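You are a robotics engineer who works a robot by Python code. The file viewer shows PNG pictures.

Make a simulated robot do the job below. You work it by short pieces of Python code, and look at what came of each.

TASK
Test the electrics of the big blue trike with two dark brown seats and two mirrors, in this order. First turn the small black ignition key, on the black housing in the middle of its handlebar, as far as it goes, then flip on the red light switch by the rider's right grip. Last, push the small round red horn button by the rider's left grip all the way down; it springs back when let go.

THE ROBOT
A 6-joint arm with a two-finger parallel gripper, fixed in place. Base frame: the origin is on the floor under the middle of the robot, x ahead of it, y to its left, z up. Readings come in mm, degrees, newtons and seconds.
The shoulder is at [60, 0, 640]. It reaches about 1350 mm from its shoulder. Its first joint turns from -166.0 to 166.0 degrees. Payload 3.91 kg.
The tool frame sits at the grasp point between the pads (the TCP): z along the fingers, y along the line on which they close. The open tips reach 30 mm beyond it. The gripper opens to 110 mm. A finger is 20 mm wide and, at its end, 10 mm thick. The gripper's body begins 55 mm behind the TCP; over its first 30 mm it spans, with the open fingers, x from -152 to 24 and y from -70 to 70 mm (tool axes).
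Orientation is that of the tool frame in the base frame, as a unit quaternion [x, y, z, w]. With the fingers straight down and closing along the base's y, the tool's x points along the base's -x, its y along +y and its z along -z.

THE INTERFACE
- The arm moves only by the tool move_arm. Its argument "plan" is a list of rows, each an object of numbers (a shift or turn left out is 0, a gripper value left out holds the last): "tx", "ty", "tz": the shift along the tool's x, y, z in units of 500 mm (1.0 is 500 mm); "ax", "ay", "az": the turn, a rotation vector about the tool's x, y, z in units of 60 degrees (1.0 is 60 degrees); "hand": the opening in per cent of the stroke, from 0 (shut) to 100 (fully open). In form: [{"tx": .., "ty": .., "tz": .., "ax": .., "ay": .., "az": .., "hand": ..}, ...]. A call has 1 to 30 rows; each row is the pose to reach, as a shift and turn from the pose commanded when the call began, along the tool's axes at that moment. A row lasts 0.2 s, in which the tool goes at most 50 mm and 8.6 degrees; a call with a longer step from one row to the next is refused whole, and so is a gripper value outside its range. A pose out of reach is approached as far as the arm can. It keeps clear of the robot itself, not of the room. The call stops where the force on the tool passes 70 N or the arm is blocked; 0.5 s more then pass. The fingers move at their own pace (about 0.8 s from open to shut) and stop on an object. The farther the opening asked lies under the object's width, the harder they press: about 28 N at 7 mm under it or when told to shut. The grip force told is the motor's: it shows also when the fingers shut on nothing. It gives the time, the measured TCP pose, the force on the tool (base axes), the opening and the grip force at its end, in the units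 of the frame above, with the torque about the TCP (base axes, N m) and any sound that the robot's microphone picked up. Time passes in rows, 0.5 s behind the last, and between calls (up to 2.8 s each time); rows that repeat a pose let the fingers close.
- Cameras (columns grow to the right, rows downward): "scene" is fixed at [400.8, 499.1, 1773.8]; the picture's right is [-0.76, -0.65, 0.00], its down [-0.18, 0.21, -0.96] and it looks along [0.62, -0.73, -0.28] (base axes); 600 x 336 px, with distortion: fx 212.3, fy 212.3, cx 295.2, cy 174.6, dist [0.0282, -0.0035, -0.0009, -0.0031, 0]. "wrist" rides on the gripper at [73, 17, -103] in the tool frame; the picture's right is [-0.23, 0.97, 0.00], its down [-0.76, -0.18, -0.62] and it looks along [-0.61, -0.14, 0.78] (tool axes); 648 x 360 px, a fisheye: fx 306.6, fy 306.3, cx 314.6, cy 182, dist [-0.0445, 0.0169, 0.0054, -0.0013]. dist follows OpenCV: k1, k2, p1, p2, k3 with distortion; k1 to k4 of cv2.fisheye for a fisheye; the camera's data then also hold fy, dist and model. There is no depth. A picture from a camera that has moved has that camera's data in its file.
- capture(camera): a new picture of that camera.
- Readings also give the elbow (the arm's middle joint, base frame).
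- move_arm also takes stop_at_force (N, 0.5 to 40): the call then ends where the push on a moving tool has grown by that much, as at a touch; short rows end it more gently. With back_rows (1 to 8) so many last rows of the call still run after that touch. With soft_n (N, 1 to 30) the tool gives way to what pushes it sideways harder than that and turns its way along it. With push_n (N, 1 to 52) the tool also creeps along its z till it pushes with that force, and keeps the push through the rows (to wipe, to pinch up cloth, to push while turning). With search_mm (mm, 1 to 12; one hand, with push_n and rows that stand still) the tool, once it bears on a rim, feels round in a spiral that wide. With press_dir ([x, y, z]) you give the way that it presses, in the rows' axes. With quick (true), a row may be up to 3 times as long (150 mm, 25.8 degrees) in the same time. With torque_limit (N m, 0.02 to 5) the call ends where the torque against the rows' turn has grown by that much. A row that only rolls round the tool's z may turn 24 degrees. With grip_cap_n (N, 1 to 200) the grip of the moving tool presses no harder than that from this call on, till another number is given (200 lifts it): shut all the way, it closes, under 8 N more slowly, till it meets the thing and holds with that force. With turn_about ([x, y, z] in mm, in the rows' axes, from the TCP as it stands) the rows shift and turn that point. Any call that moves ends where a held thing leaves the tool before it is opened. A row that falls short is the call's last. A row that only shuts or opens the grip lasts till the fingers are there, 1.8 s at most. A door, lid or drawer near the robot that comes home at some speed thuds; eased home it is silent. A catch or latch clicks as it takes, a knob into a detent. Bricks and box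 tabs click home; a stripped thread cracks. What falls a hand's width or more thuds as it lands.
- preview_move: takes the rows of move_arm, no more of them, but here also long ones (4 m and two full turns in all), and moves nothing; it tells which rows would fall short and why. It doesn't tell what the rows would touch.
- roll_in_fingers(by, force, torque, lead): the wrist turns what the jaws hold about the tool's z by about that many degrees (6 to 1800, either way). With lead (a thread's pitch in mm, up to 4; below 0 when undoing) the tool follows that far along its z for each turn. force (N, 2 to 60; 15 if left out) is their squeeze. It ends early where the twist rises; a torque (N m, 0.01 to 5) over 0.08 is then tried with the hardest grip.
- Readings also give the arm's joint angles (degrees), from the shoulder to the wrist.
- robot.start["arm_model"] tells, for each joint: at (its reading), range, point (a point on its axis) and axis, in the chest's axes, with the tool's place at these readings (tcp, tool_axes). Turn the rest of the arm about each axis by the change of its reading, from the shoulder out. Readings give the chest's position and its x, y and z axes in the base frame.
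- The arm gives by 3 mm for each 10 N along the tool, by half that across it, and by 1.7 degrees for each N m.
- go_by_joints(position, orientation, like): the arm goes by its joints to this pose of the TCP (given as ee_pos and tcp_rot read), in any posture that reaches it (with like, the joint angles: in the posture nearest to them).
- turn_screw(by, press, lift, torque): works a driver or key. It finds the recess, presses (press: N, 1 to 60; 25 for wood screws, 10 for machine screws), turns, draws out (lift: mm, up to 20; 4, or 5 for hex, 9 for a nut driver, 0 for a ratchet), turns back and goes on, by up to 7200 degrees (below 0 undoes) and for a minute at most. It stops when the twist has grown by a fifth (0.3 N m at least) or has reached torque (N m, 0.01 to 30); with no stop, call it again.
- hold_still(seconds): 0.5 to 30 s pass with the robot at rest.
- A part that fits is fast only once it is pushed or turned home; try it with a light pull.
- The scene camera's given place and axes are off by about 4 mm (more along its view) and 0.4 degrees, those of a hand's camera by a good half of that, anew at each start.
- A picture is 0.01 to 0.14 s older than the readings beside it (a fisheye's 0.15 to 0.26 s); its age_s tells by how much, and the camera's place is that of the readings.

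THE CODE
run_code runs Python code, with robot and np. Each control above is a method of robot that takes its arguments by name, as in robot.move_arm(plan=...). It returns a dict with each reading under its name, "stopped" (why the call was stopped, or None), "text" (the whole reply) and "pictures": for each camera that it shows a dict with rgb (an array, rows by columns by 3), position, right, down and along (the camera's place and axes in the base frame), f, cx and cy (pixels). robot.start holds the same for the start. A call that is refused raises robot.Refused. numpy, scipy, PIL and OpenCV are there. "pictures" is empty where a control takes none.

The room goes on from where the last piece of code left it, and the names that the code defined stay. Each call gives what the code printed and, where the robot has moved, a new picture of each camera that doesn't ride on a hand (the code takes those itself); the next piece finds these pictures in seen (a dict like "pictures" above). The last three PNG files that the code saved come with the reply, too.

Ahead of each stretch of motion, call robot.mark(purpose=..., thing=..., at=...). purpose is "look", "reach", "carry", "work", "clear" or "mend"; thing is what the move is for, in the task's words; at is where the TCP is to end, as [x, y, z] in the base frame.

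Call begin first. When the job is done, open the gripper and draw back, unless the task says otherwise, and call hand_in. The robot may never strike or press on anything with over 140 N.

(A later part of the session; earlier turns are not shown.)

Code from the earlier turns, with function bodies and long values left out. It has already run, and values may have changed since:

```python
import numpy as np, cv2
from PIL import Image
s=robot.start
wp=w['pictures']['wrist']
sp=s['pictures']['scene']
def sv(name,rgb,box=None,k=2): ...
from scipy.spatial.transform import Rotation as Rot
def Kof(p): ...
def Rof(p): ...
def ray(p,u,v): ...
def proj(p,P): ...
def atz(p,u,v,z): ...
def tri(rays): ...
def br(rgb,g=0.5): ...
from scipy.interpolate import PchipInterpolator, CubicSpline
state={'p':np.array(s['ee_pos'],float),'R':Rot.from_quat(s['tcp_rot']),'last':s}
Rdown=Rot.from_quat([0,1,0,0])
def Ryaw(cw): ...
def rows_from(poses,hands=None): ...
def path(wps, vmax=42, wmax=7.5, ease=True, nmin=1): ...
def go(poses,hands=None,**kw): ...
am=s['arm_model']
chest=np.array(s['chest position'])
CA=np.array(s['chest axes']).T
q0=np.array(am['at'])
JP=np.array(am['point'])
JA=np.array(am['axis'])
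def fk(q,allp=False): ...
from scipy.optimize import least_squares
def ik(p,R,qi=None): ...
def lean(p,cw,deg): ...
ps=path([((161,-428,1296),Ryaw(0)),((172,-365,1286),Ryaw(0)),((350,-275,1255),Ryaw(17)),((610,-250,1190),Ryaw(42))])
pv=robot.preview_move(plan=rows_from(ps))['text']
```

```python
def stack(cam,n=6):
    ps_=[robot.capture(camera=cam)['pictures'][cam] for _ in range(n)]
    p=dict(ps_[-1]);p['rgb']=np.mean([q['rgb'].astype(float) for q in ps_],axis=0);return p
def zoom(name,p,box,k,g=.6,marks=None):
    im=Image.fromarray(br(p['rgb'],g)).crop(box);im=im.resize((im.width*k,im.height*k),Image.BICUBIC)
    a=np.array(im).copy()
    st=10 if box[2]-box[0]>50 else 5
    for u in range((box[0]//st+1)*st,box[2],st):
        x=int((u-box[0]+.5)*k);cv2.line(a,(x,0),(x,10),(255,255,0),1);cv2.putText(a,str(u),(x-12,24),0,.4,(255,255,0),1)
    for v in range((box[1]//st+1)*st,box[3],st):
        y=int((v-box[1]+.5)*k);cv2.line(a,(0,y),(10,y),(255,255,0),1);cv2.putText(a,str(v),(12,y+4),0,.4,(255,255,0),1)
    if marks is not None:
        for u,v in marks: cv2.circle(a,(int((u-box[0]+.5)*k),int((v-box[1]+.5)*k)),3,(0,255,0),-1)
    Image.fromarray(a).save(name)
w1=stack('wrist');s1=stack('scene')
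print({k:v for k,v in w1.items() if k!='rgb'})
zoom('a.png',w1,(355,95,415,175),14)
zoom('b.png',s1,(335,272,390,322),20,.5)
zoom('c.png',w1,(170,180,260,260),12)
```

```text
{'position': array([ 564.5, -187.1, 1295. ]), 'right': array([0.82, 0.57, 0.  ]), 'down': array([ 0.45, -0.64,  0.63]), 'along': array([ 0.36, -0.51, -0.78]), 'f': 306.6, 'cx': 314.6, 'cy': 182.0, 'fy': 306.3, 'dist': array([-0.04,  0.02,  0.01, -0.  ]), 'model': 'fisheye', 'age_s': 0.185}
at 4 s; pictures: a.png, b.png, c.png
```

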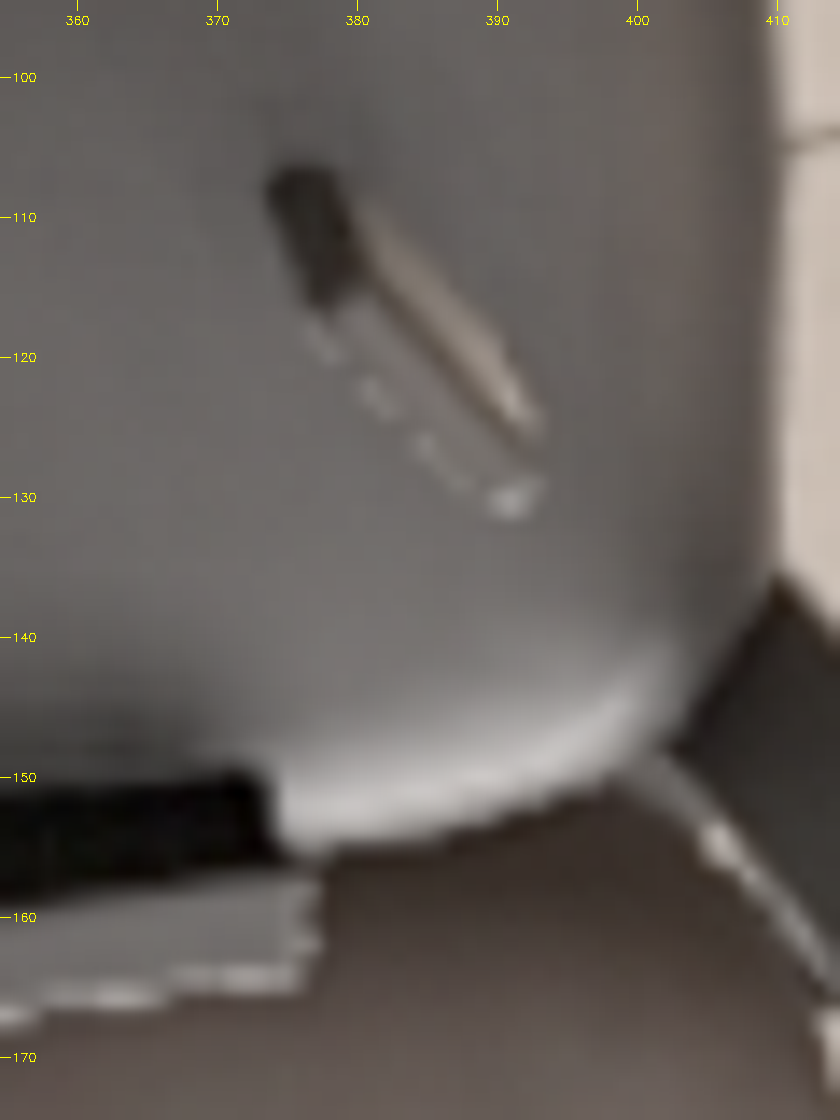

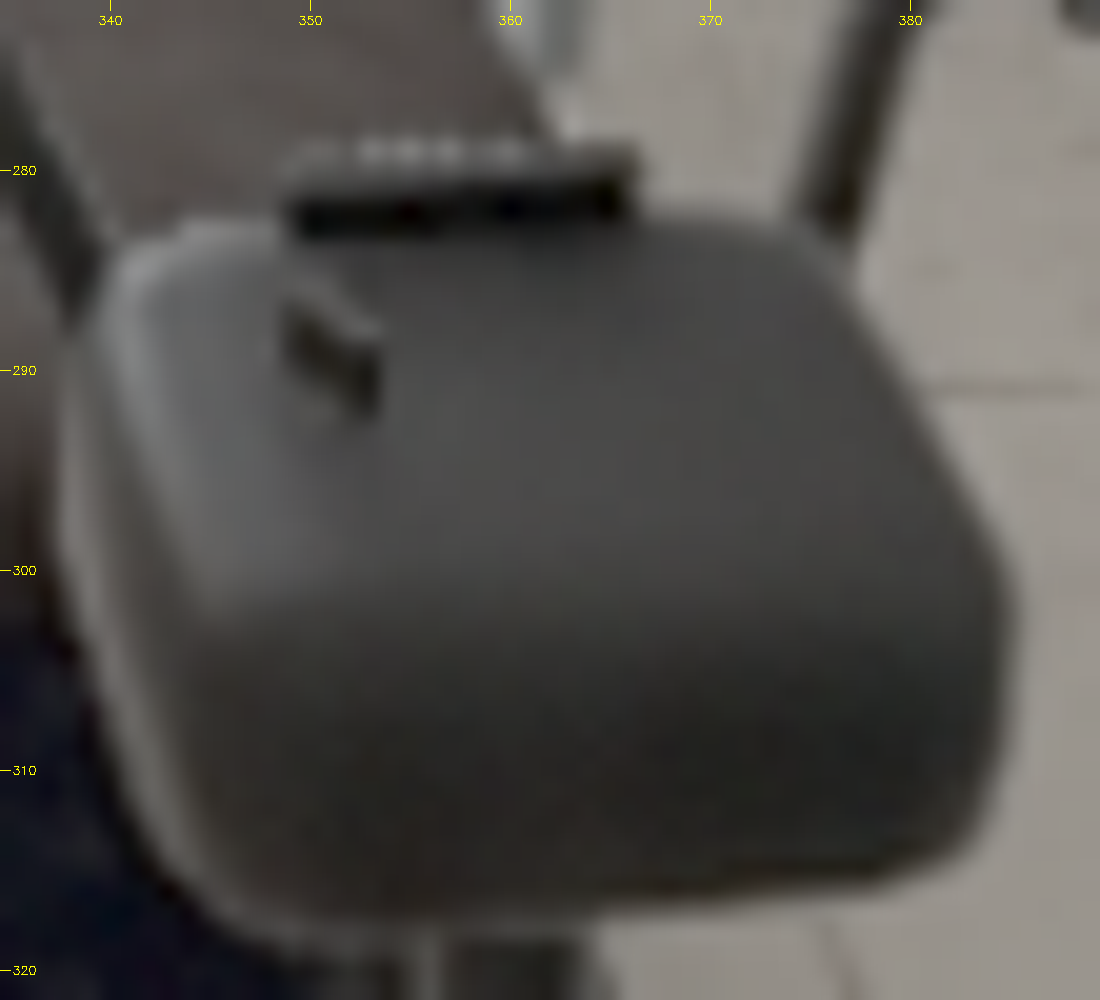

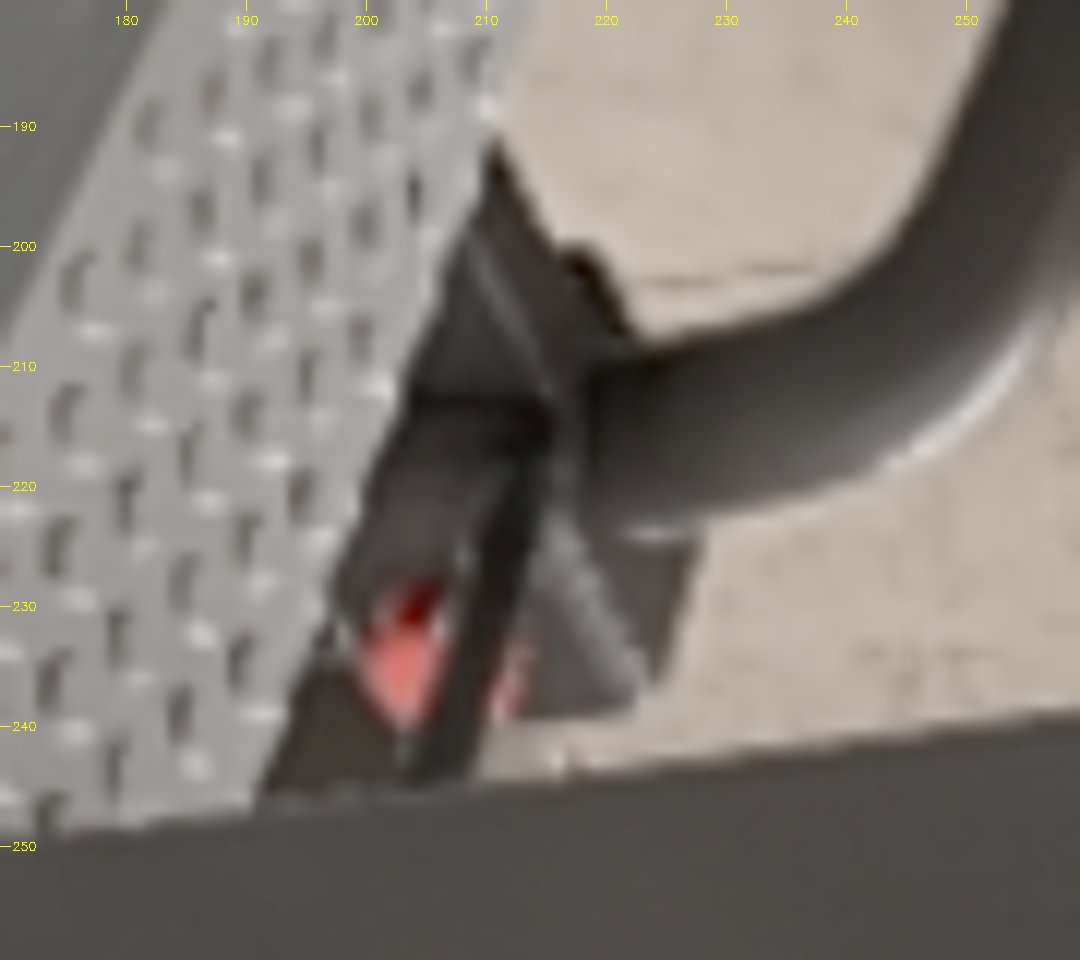

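```python
def T(n,*obs):
    X,e=tri([ray(p,u,v) for p,u,v in obs]);print(n,X,np.round(e,1));return X
kA=T('key top near',(w1,378.3,116),(s1,352.8,288.3))
kB=T('key top far',(w1,391.3,130.3),(s1,349.3,285.6))
kC=T('key base near',(w1,375.6,106.5),(s1,352.8,292.2))
T('disp R front top',(w1,376,156.8),(s1,349,281.6))
T('disp L front top',(w1,303.6,167),(s1,366.3,280))
T('disp R front base',(w1,373,149.5),(s1,349,283.5))
T('disp L front base',(w1,304,160),(s1,366,282.5))
T('horn',(w1,206.5,236),(sp,391.2,262.6))
T('lever end',(w1,113,188.5),(sp,425,278))
T('grip R end',(w1,562,170),(sp,292.5,273))
T('grip L end',(w1,130,227),(sp,419,266))
T('mirror R',(w1,598,295),(sp,303,237))
print(kB-kA,np.linalg.norm(kB-kA),kA-kC)
```

```text
key top near [ 707.2  -265.92 1005.63] [4.5 4.5]
key top far [ 728.31 -270.02 1006.13] [2.5 2.5]
key base near [ 704.68 -263.13  988.35] [4.1 4.1]
disp R front top [ 752.34 -317.5   980.63] [2. 2.]
disp L front top [ 690.86 -385.13  977.88] [4.7 4.7]
disp R front base [ 749.57 -316.1   970.28] [3.7 3.7]
disp L front base [ 690.19 -383.45  964.6 ] [4.9 4.9]
horn [ 608.42 -448.01 1089.38] [2.1 2.1]
lever end [ 474.31 -510.75 1040.52] [2.6 2.6]
grip R end [ 964.25 -140.62 1029.92] [0.1 0.1]
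grip L end [ 512.13 -572.01 1044.11] [0. 0.]
mirror R [ 942.98 -192.12 1212.36] [1.8 1.8]
[21.1 -4.1  0.5] 21.502947968146866 [ 2.53 -2.79 17.28]
at 4 s; pictures: none, as the robot has not moved
```

```python
for z in (995,1005,1015):
    a=atz(w1,378.3,116,z);b=atz(w1,391.3,130.3,z);print(z,a,b,np.degrees(np.arctan2(*(b-a)[[1,0]])),np.linalg.norm(b-a))
gL=np.array([512,-572,1040.]);gR=np.array([964,-141,1035.]);bar=(gR-gL)/np.linalg.norm(gR-gL);fw=np.array([-bar[1],bar[0],0])
def onplane(p,u,v,off):
    o,d=ray(p,u,v);t=((gL+fw*off-o)@fw)/(d@fw);return o+t*d
for n,uv in dict(stalkbase=(325,272),bend=(325,261),stalktop=(311,249),mir=(304,238),swtop=(320.3,261.5),swbot=(320.5,269.5),horn=(391.2,262.6),mirL=(404,228),stalkLtop=(402,238)).items():
    print(n,[onplane(sp,*uv,o) for o in (0,20,40)])
zoom('a.png',s1,(285,222,345,285),16,.5)
zoom('b.png',s1,(350,200,430,290),12,.5)
zoom('c.png',w1,(530,200,640,350),7)
```

```text
995 [ 707.32 -267.86  995.  ] [ 731.65 -272.44  995.  ] -10.670159607650325 24.75743040115931
1005 [ 702.56 -265.17 1005.  ] [ 726.08 -269.6  1005.  ] -10.67015960765036 23.93218272112057
1015 [ 697.8  -262.48 1015.  ] [ 720.51 -266.75 1015.  ] -10.670159607650483 23.10693504108195
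stalkbase [array([ 849.94, -249.76, 1028.01]), array([ 839.4 , -232.18, 1045.52]), array([ 828.85, -214.6 , 1063.03])]
bend [array([ 851.74, -248.04, 1090.83]), array([ 841.15, -230.5 , 1106.87]), array([ 830.57, -212.96, 1122.9 ])]
stalktop [array([ 901.55, -200.54, 1159.73]), array([ 889.8 , -184.12, 1174.15]), array([ 878.04, -167.69, 1188.56])]
mir [array([ 925.9 , -177.33, 1219.44]), array([ 913.58, -161.45, 1232.46]), array([ 901.25, -145.57, 1245.47])]
swtop [array([ 868.09, -232.45, 1088.99]), array([ 857.12, -215.28, 1105.07]), array([ 846.15, -198.11, 1121.15])]
swbot [array([ 866.27, -234.19, 1043.47]), array([ 855.35, -216.97, 1060.61]), array([ 844.42, -199.76, 1077.76])]
horn [array([ 615.45, -473.36, 1068.94]), array([ 610.41, -450.53, 1085.48]), array([ 605.37, -427.7 , 1102.03])]
mirL [array([ 588.73, -498.84, 1257.07]), array([ 584.32, -475.41, 1269.2 ]), array([ 579.91, -451.98, 1281.33])]
stalkLtop [array([ 590.2 , -497.43, 1204.27]), array([ 585.75, -474.04, 1217.64]), array([ 581.31, -450.64, 1231.01])]
at 4 s; pictures: a.png, b.png, c.png
```

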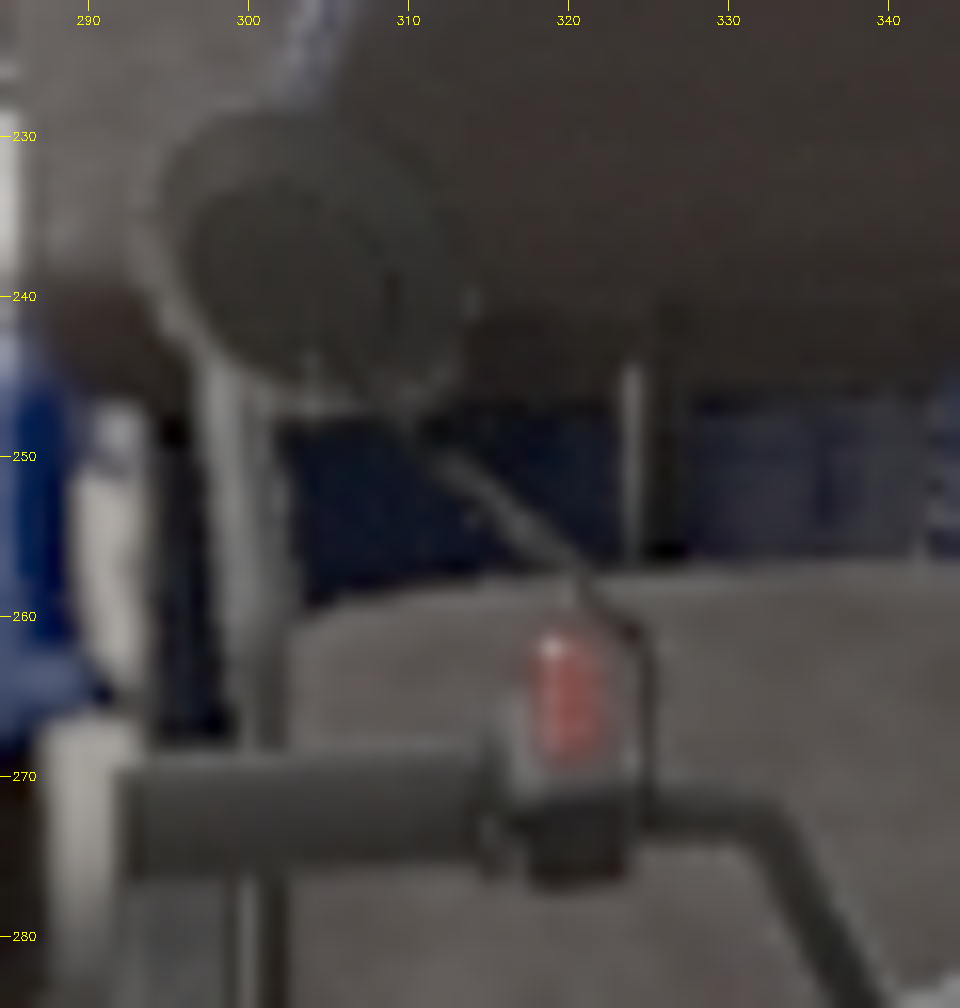

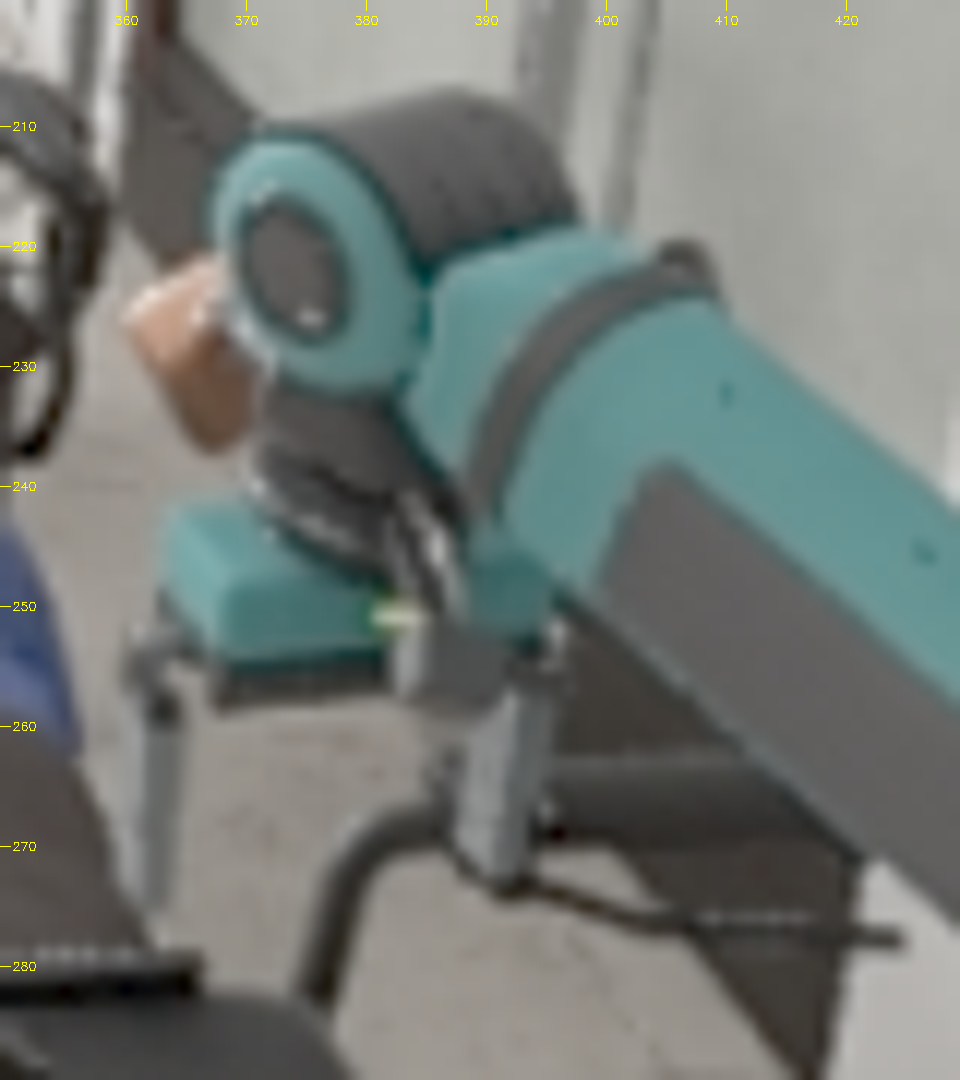

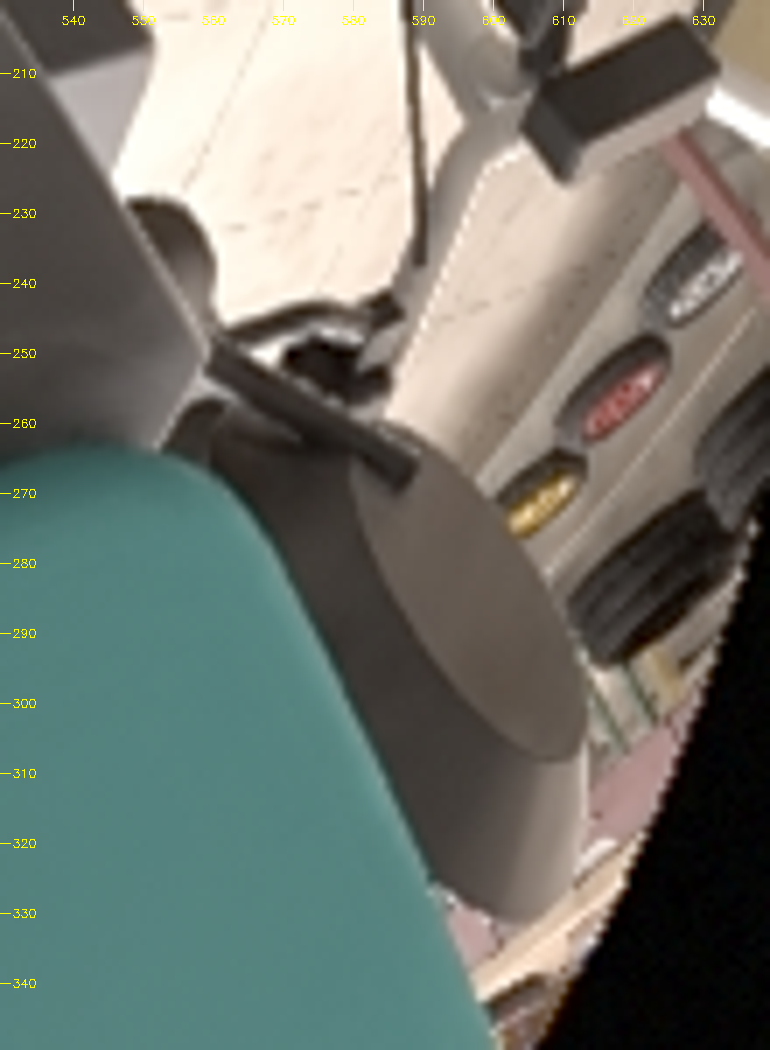

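```python
def tray(p,u,v,r):
    o,d=ray(p,u,v);R=Rot.from_quat(r['tcp_rot']);return R.inv().apply(o-np.array(r['ee_pos'])),R.inv().apply(d)
r1=state['last']
print(tri([tray(sp,496,224.3,s),tray(s1,367,229,r1)]))
print('top',tri([tray(sp,497,212.3,s),tray(s1,367,221,r1)]))
print('bottom',tri([tray(sp,495.5,236.5,s),tray(s1,367.5,237,r1)]))
for uv in [(359.5,226),(367.5,237),(371,232),(366,221)]:
    o,d=tray(s1,*uv,r1);print(uv,[o+d*(x-o[0])/d[0] for x in (-110,-130,-150,-170)])
for uv in [(482.5,226),(485,228),(495.5,236.5),(507,230),(497,212.3),(507,216)]:
    o,d=tray(sp,*uv,s);print(uv,[o+d*(y-o[1])/d[1] for y in (-25,0,25)])
print(tri([tray(sp,543,286,s),tray(s1,362.5,276,r1)]))
zoom('a.png',sp,(470,185,580,295),9,.6)
```

```text
(array([-128.97,   -5.56,  -93.65]), [5.1561249439847225, 5.156124943984815])
top (array([-133.74,   -4.52, -134.18]), [8.697097550534927, 8.697097550534933])
bottom (array([-123.12,   -8.  ,  -52.16]), [0.7103794330039911, 0.7103794330039473])
(359.5, 226) [array([-110.  ,   41.11, -117.35]), array([-130.  ,   31.09, -104.99]), array([-150.  ,   21.07,  -92.63]), array([-170.  ,   11.04,  -80.27])]
(367.5, 237) [array([-110.  ,   -0.56,  -60.48]), array([-130.  ,  -11.68,  -46.62]), array([-150.  ,  -22.8 ,  -32.76]), array([-170.  ,  -33.93,  -18.9 ])]
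(371, 232) [array([-110.  ,  -14.12,  -84.03]), array([-130.  ,  -25.6 ,  -70.79]), array([-150.  ,  -37.08,  -57.55]), array([-170.  ,  -48.56,  -44.31])]
(366, 221) [array([-110.  ,   14.18, -139.12]), array([-130.  ,    3.45, -127.33]), array([-150.  ,   -7.29, -115.55]), array([-170.  ,  -18.02, -103.76])]
(482.5, 226) [array([-161.19,  -25.  ,  -72.21]), array([-162.79,    0.  ,  -82.47]), array([-164.4 ,   25.  ,  -92.73])]
(485, 228) [array([-153.44,  -25.  ,  -67.03]), array([-155.24,    0.  ,  -77.42]), array([-157.05,   25.  ,  -87.82])]
(495.5, 236.5) [array([-121.62,  -25.  ,  -45.44]), array([-124.24,    0.  ,  -56.39]), array([-126.85,   25.  ,  -67.33])]
(507, 230) [array([-99.48, -25.  , -80.39]), array([-102.66,    0.  ,  -90.44]), array([-105.84,   25.  , -100.5 ])]
(497, 212.3) [array([-135.08,  -25.  , -135.76]), array([-137.35,    0.  , -144.4 ]), array([-139.62,   25.  , -153.04])]
(507, 216) [array([-109.34,  -25.  , -130.34]), array([-112.26,    0.  , -139.12]), array([-115.19,   25.  , -147.9 ])]
(array([-2.96, 61.01, 36.64]), [3.8297459507186726, 3.829745950718664])
at 4 s; pictures: a.png
```

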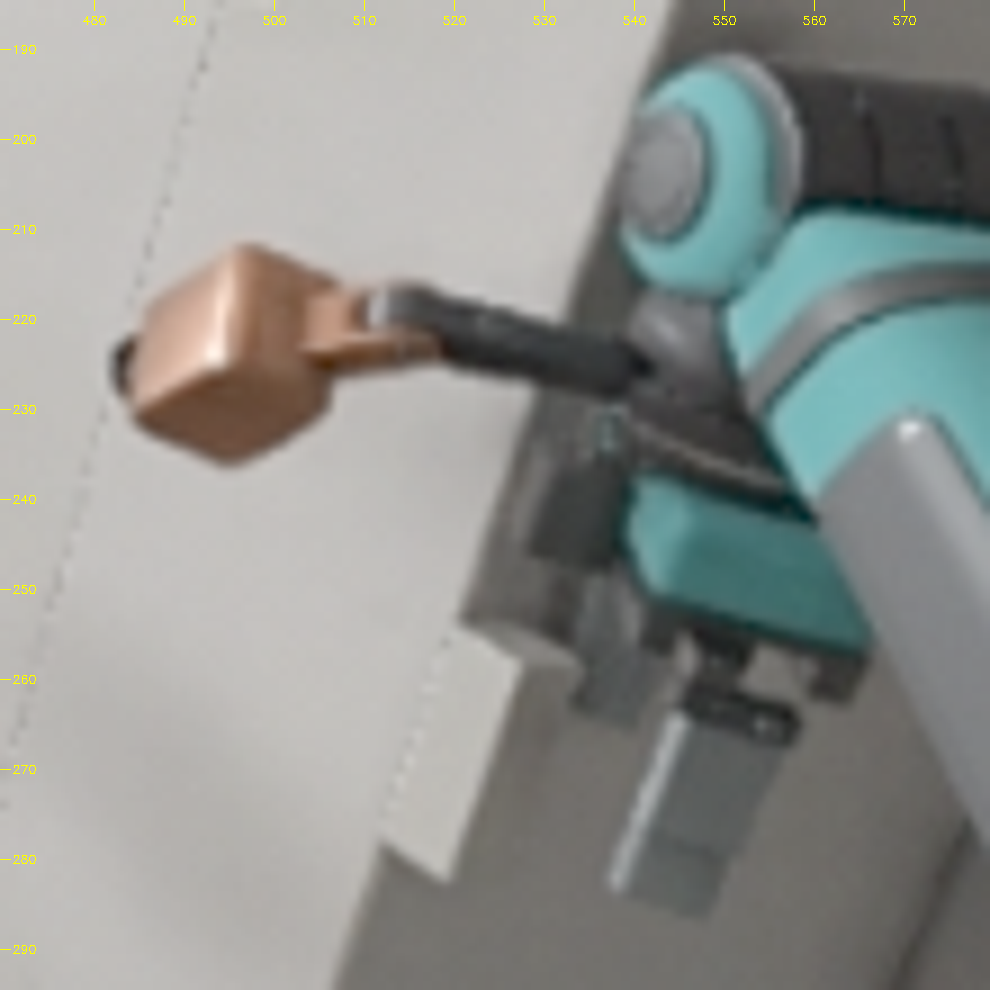

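```python
ps=path([((712,-266,1100),Ryaw(18))])
n=len(ps);hands=list(np.linspace(100,40,n+1)[1:])
robot.mark(purpose='reach',thing='ignition key',at=[712,-266,1100])
r2=go(ps,hands)
w2=stack('wrist');s2=stack('scene')
print(proj(w2,[[702.5,-265.2,1005],[726,-269.6,1005]]))
sv('w2.png',br(w2['rgb'],.6),k=2)
c=proj(w2,[714,-267,1000])[0].astype(int)
zoom('a.png',w2,(c[0]-40,c[1]-45,c[0]+40,c[1]+45),12)
```

```text
t: 6.1
ee_pos: [710.1, -264.8, 1101.0]
tcp_rot: [0.156, 0.988, 0.0, 0.001]
ft_force: [0.5, 0.1, 0.9]
moment: [-0.02, -0.01, 0.0]
opening: 44.2
grip_force: 0.1
joint angles: [22.2, 10.7, 0.0, 74.0, 0.0, 95.1, -4.2]
elbow: [203.9, -61.2, 1218.5]
joints allow a turn about the tool's z of: [170.0, -160.0]
chest position: [63.1, -1.4, 639.3]
chest axes: [[1.0, 0.0, -0.0037], [0.0, 1.0, 0.0011], [0.0037, -0.0011, 1.0]]
[[309.09  77.88]
 [321.03 106.93]]
at 6 s; pictures: scene, w2.png, a.png
```

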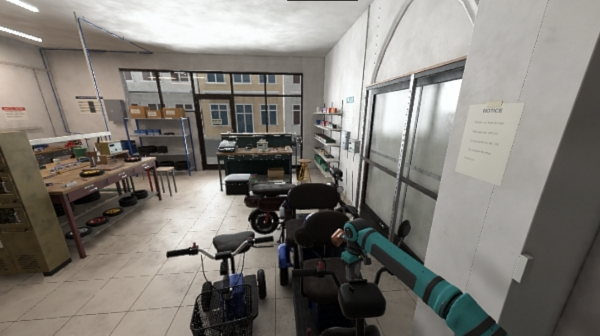

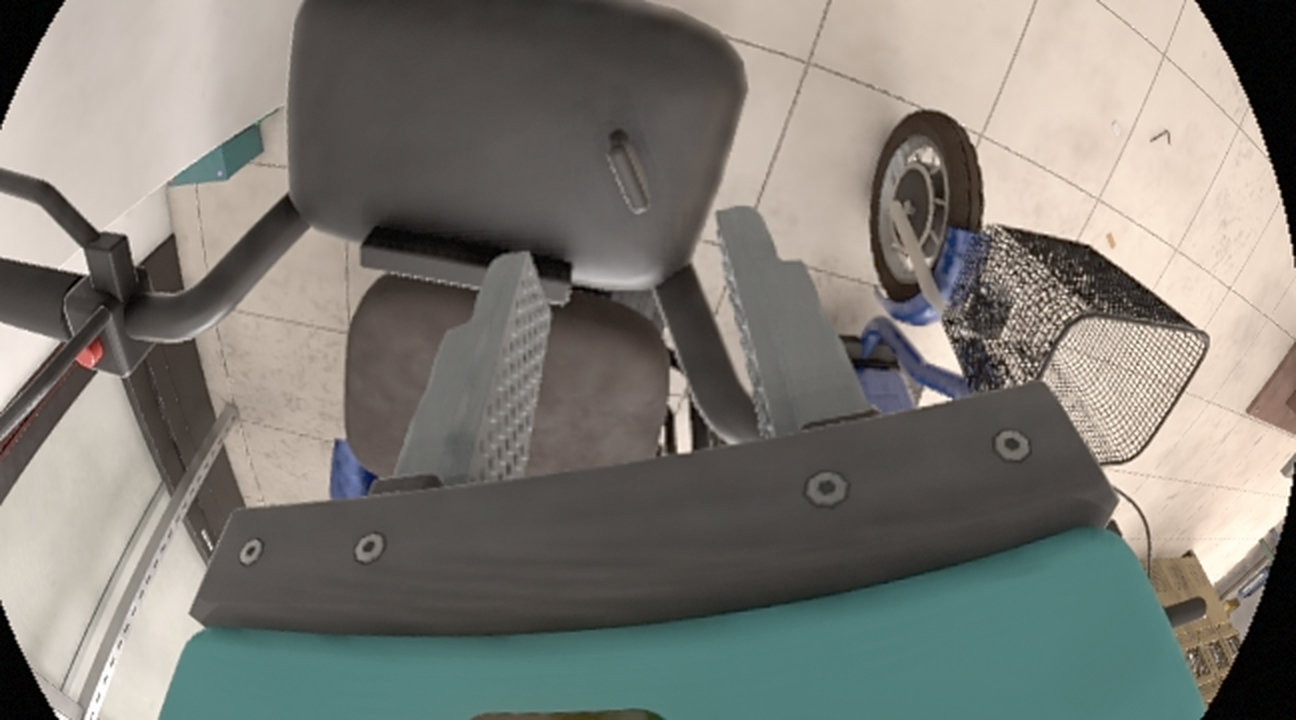

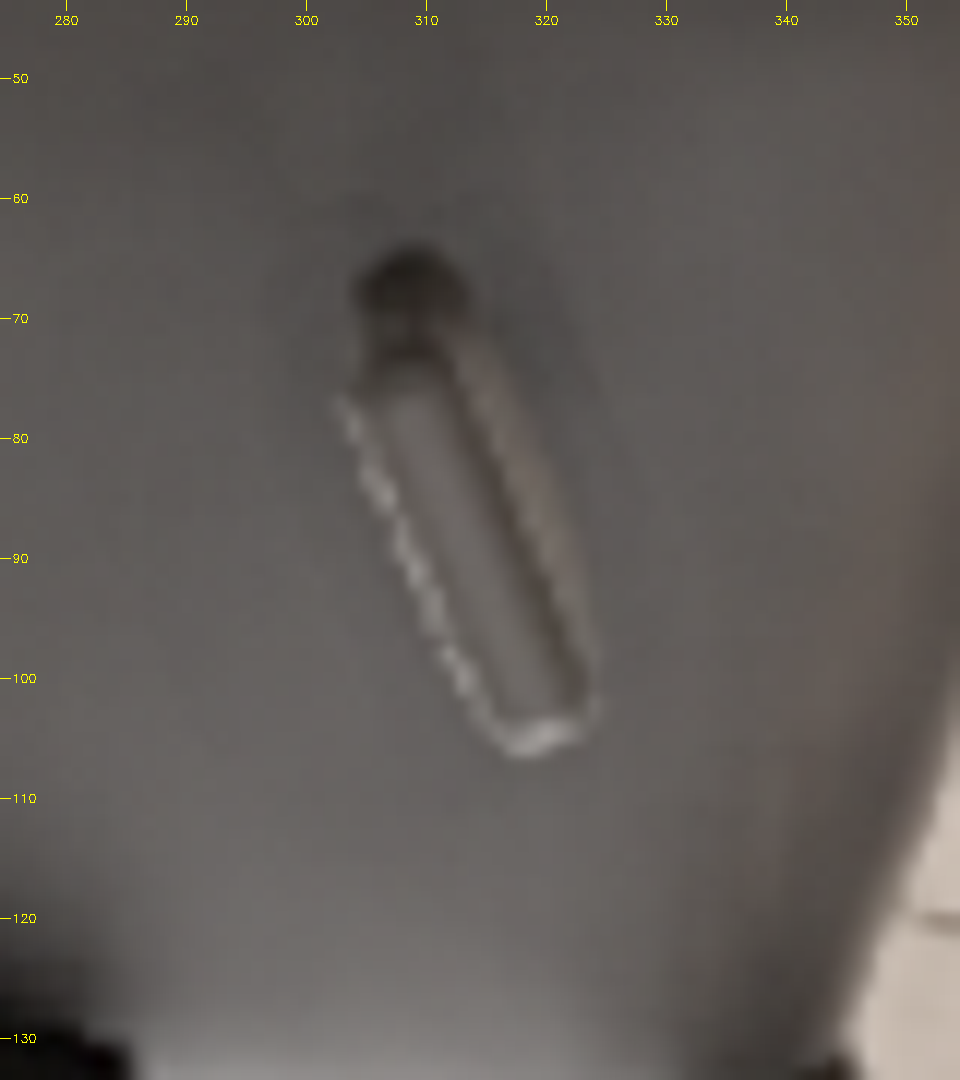

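```python
kA=T('key top near',(w1,378.3,116),(w2,307.7,74.5))
kB=T('key top far',(w1,391.3,130.3),(w2,319.5,105))
kC=T('key base near',(w1,375.6,106.5),(w2,308.7,65))
T('key top near',(w1,378.3,116),(w2,307.7,74.5),(s1,352.8,288.3))
T('key top far',(w1,391.3,130.3),(w2,319.5,105),(s1,349.3,285.6))
print(kB-kA,kA-kC)
zoom('a.png',w2,(170,100,300,160),9,.5)
zoom('b.png',w2,(0,105,100,205),10,.6)
zoom('c.png',w1,(295,140,385,185),12,.5)
def tp(r,P): return np.array(r['ee_pos'])+Rot.from_quat(r['tcp_rot']).apply(P)
for y in (22.1,-22.1):
    print(y,proj(w2,tp(r2,[[10,y,30],[-10,y,30],[0,y,30]])))
```

```text
key top near [ 696.66 -262.12 1017.22] [0.3 0.3]
key top far [ 720.45 -267.21 1014.83] [0.4 0.4]
key base near [ 696.91 -261.44  995.26] [0.7 0.7]
key top near [ 703.59 -264.11 1008.33] [2.4 4.5 6.8]
key top far [ 726.45 -269.46 1006.72] [1.2 2.8 3.9]
[23.79 -5.1  -2.39] [-0.25 -0.68 21.96]
22.1 [[355.49 105.86]
 [361.69 140.26]
 [358.75 123.56]]
-22.1 [[268.1  124.16]
 [279.48 156.29]
 [273.92 140.68]]
at 6 s; pictures: a.png, b.png, c.png
```

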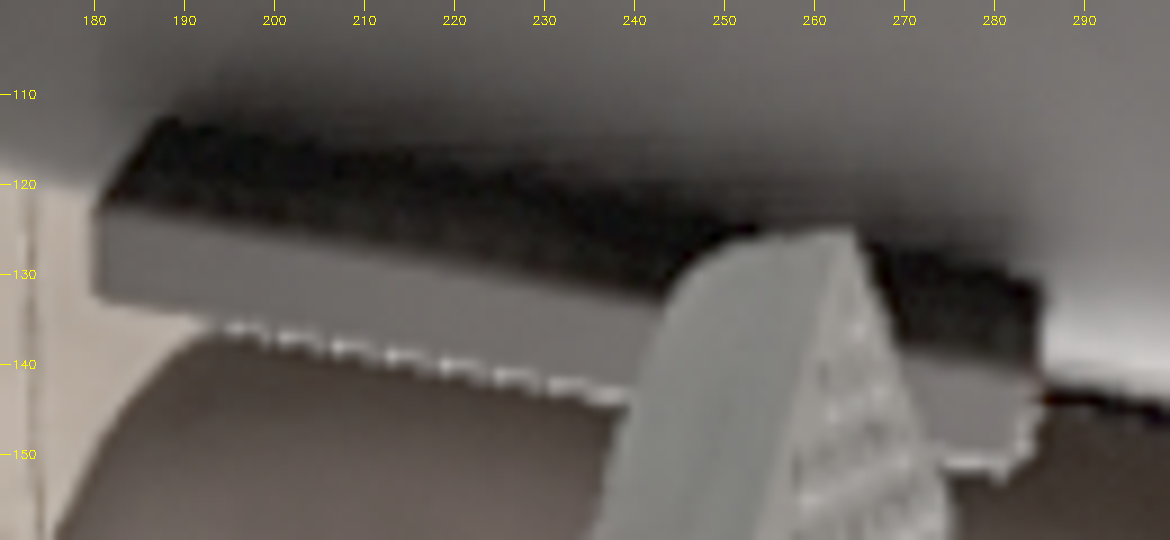

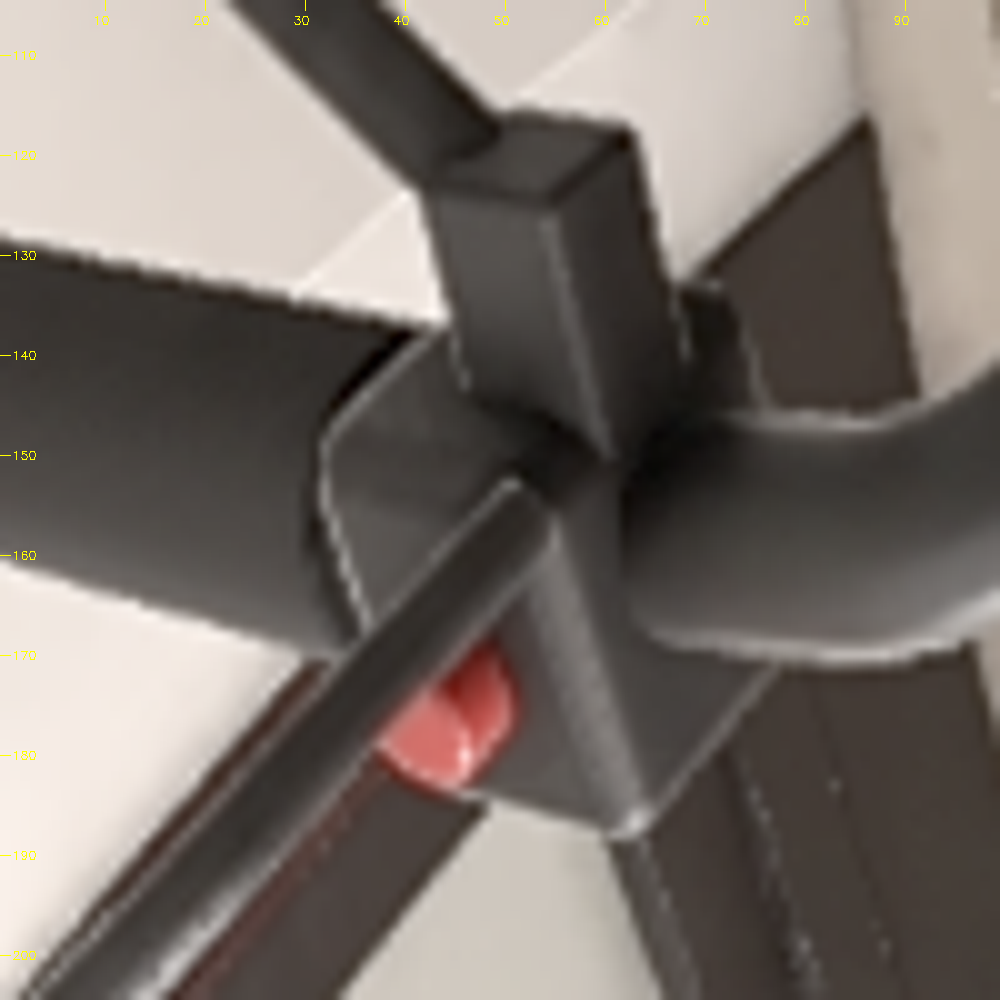

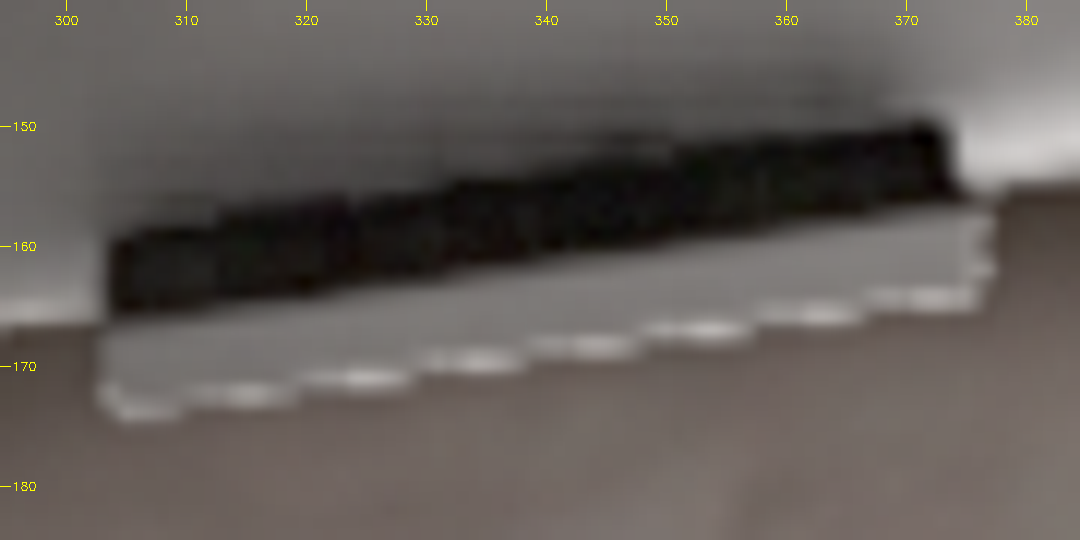

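```python
cams={'s':s1,'w1':w1,'w2':w2}
obs={'kA':[('w1',378.3,116),('w2',307.7,74.5),('s',352.8,288.3)],
'kB':[('w1',391.3,130.3),('w2',319.5,105),('s',349.3,285.6)],
'kC':[('w1',375.6,106.5),('w2',308.7,65),('s',352.8,292.2)],
'dFL':[('w1',303.2,166.3),('w2',180.3,122.3),('s',366.3,280)],
'dFR':[('w1',376.3,156.3),('w2',285.3,142),('s',348.7,281.5)],
'dRL':[('w1',303.5,174.3),('w2',180.3,132.5)],
'dRR':[('w1',376.5,165),('w2',282,152.5)],
'dBL':[('w1',303.8,159.3),('w2',188,112.8)],
'dBR':[('w1',373,149.3),('w2',285,130.8)],
'podL':[('w1',224,238.5),('w2',63,187.5)],
'horn':[('w1',205.5,236),('w2',41.5,178),('s',391.2,262.3)],
'lever':[('w1',113,188.5),('s',425,278)],
'gripR':[('w1',562,170),('s',292.5,273)]}
def adj(p,d):
    q=dict(p);R=Rof(p);R2=R@Rot.from_rotvec(np.radians(d[3:6])).as_matrix()
    q['position']=np.array(p['position'])+R@d[:3];q['right'],q['down'],q['along']=R2.T;return q
def bundle(cams,obs,show=True):
    names=list(obs);ws=[k for k in cams if k!='s']
    X0=np.array([tri([ray(cams[c],u,v) for c,u,v in obs[n]])[0] for n in names])
    def mk(x):
        C={'s':adj(cams['s'],x[:6])}
        for i,k in enumerate(ws): C[k]=adj(cams[k],x[6:12]+x[12+6*i:18+6*i])
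        return C
    m=12+6*len(ws)
    def f(x):
        C=mk(x);X=x[m:].reshape(-1,3);r=[]
        for n,P in zip(names,X):
            for c,u,v in obs[n]: r+=list((proj(C[c],P)[0]-[u,v])/(.5 if c=='s' else .7))
        r+=list(x[:6]/[3,3,5,.3,.3,.3])+list(x[6:12]/[1.3,1.3,2,.18,.18,.18])
        for i in range(len(ws)): r+=list(x[12+6*i:18+6*i]/[.5,.5,.5,.06,.06,.06])
        return np.array(r)
    r=least_squares(f,np.r_[np.zeros(m),X0.ravel()],loss='soft_l1')
    cov=np.linalg.inv(r.jac.T@r.jac);sd=np.sqrt(np.diag(cov))[m:].reshape(-1,3)
    X=r.x[m:].reshape(-1,3)
    if show:
        print('cost',r.cost,r.x[:12])
        for n,P,e in zip(names,X,sd): print(n,P,e)
    return dict(zip(names,X)),mk(r.x),r.x[6:12]
PT,CC,dW=bundle(cams,obs)
```

```text
cost 6.8215093438815115 [ 1.72 -0.34 -0.64  0.03  0.39 -0.08  0.53  0.22  0.69 -0.1   0.    0.02]
kA [ 697.16 -261.89 1018.86] [2.03 1.99 4.54]
kB [ 720.14 -266.79 1017.53] [2.48 2.12 4.9 ]
kC [ 697.03 -261.24  998.17] [1.98 1.98 4.58]
dFL [ 678.53 -372.21  998.57] [2.03 3.84 5.1 ]
dFR [ 743.39 -312.06  993.65] [3.35 3.22 6.26]
dRL [ 686.58 -383.52  993.56] [2.27 4.48 5.87]
dRR [ 744.41 -315.07 1006.03] [ 5.72  5.12 10.57]
dBL [ 678.65 -371.58  982.4 ] [2.11 4.17 6.01]
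dBR [ 738.71 -310.27  984.  ] [4.73 4.33 9.91]
podL [ 640.83 -504.12 1039.86] [1.91 5.32 3.92]
horn [ 616.83 -509.48 1046.88] [1.9  5.29 3.71]
lever [ 467.08 -541.54 1020.51] [2.77 9.08 7.26]
gripR [ 954.03 -142.61 1037.14] [4.38 1.98 3.91]
at 6 s; pictures: none, as the robot has not moved
```

```python
ps=path([((709.5,-264.8,1047),Ryaw(13))],vmax=25)
n=len(ps);hands=list(np.linspace(40,27,n+1)[1:])
robot.mark(purpose='reach',thing='ignition key',at=[709.5,-264.8,1033])
r3=go(ps,hands)
w3=stack('wrist');s3=stack('scene')
print(proj(adj(w3,dW),[PT['kA'],PT['kB'],PT['kC']]))
sv('w3.png',br(w3['rgb'],.6),k=2)
zoom('a.png',w3,(260,85,380,185),9)
zoom('b.png',s3,(295,215,395,315),10,.5)
```

```text
t: 7.2
ee_pos: [706.6, -262.7, 1049.1]
tcp_rot: [0.113, 0.994, -0.001, 0.0]
ft_force: [0.4, 0.1, 0.2]
moment: [0.04, -0.02, 0.0]
opening: 30.0
grip_force: 0.1
joint angles: [22.1, 9.9, 0.0, 80.6, -0.1, 89.3, -9.2]
elbow: [195.3, -55.8, 1215.5]
joints allow a turn about the tool's z of: [180.0, -160.0]
chest position: [63.0, -1.4, 639.4]
chest axes: [[1.0, 0.0, -0.0036], [0.0, 1.0, 0.0011], [0.0036, -0.0011, 1.0]]
[[308.42 112.71]
 [319.78 150.45]
 [310.12  95.84]]
at 7 s; pictures: scene, w3.png, a.png, b.png
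```

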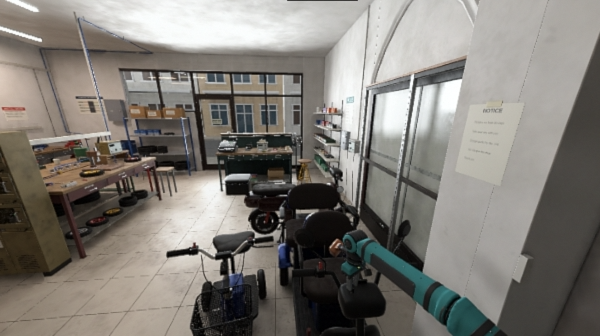

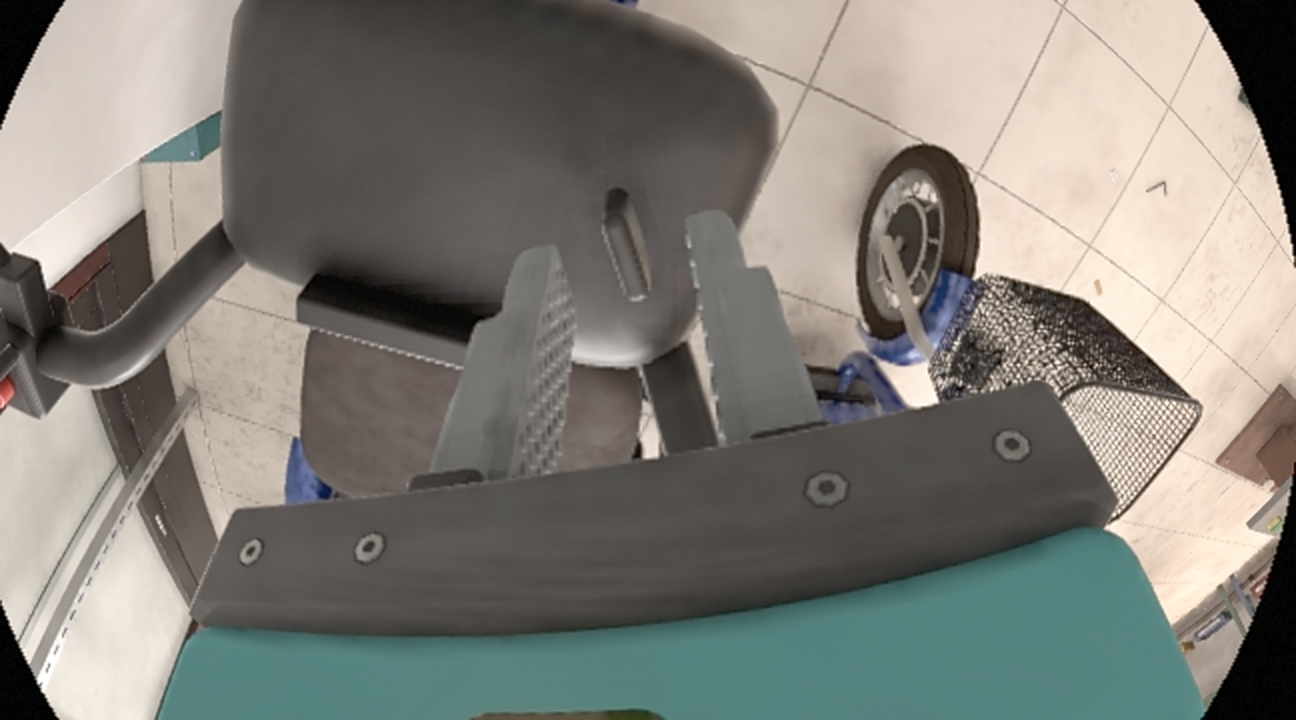

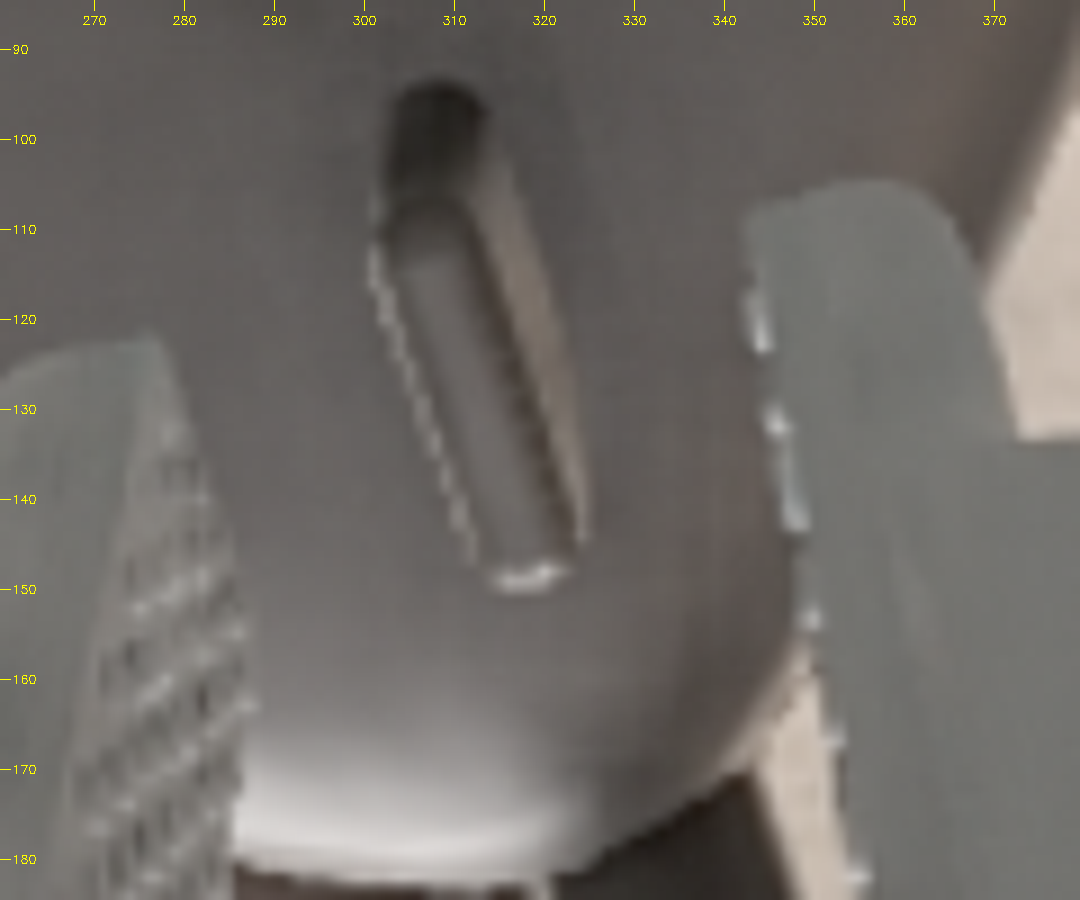

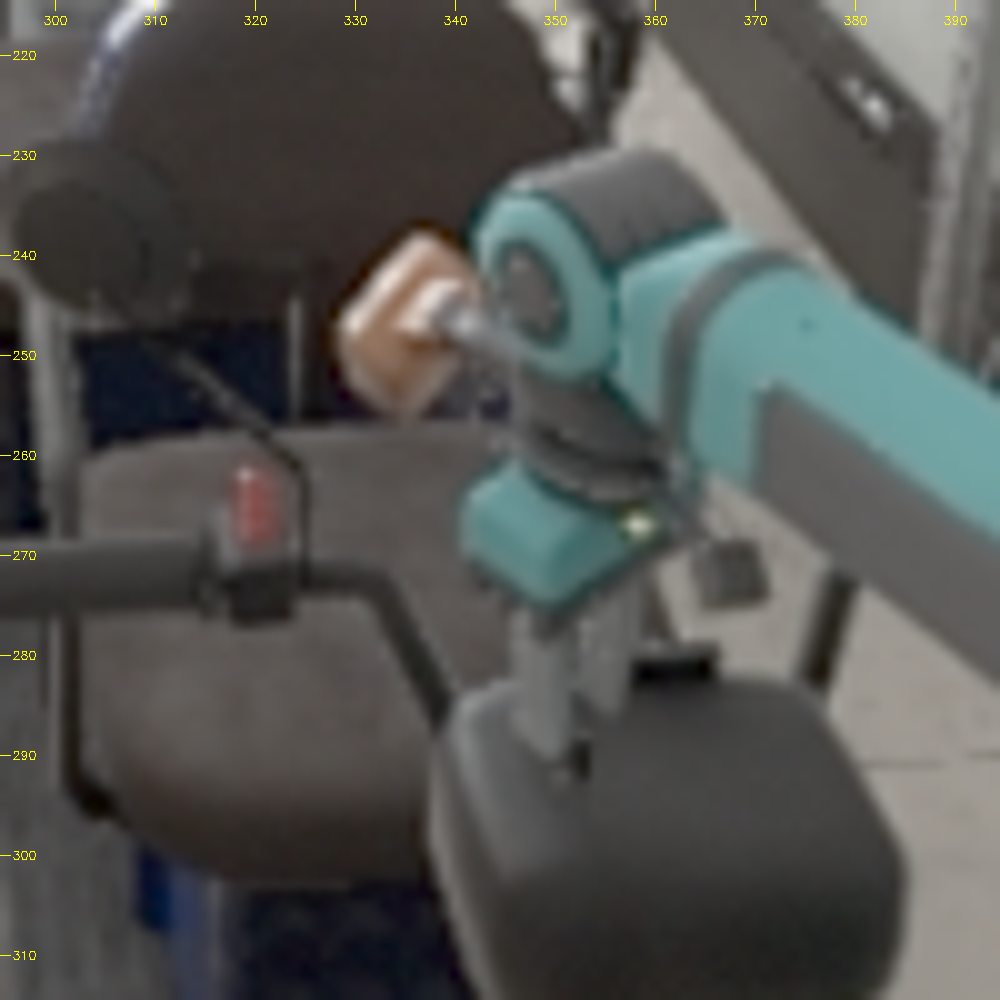

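```python
cams['w3']=w3
obs['kA'].append(('w3',306.7,110));obs['kB'].append(('w3',318,148.8));obs['kC'].append(('w3',308.5,94.3))
zoom('a.png',w3,(135,125,245,190),10,.5)
zoom('b.png',w3,(0,115,70,220),9,.6)
PT,CC,dW=bundle(cams,obs)
print(robot.hold_still.__doc__)
```

```text
cost 8.172993329380773 [ 1.66 -0.3  -1.16  0.02  0.38 -0.11  0.17  0.55  1.48 -0.08 -0.05 -0.  ]
kA [ 697.52 -263.23 1016.12] [2.19 1.78 4.74]
kB [ 720.43 -268.08 1015.92] [2.45 1.79 4.33]
kC [ 697.14 -262.45  996.59] [2.07 1.73 4.64]
dFL [ 678.53 -373.77  997.18] [2.12 3.69 5.23]
dFR [ 743.78 -313.53  991.9 ] [3.43 3.05 6.32]
dRL [ 686.57 -385.04  992.3 ] [2.33 4.34 5.97]
dRR [ 745.13 -316.8  1003.74] [ 5.78  5.01 10.63]
dBL [ 678.61 -373.09  981.06] [2.18 4.02 6.09]
dBR [ 739.23 -311.86  981.85] [4.8  4.2  9.97]
podL [ 640.64 -505.48 1039.18] [1.99 5.2  4.11]
horn [ 616.61 -510.85 1046.25] [1.97 5.17 3.91]
lever [ 466.69 -542.48 1020.18] [2.79 9.13 7.49]
gripR [ 954.72 -143.53 1035.62] [4.46 1.87 4.05]
None
at 7 s; pictures: a.png, b.png
```

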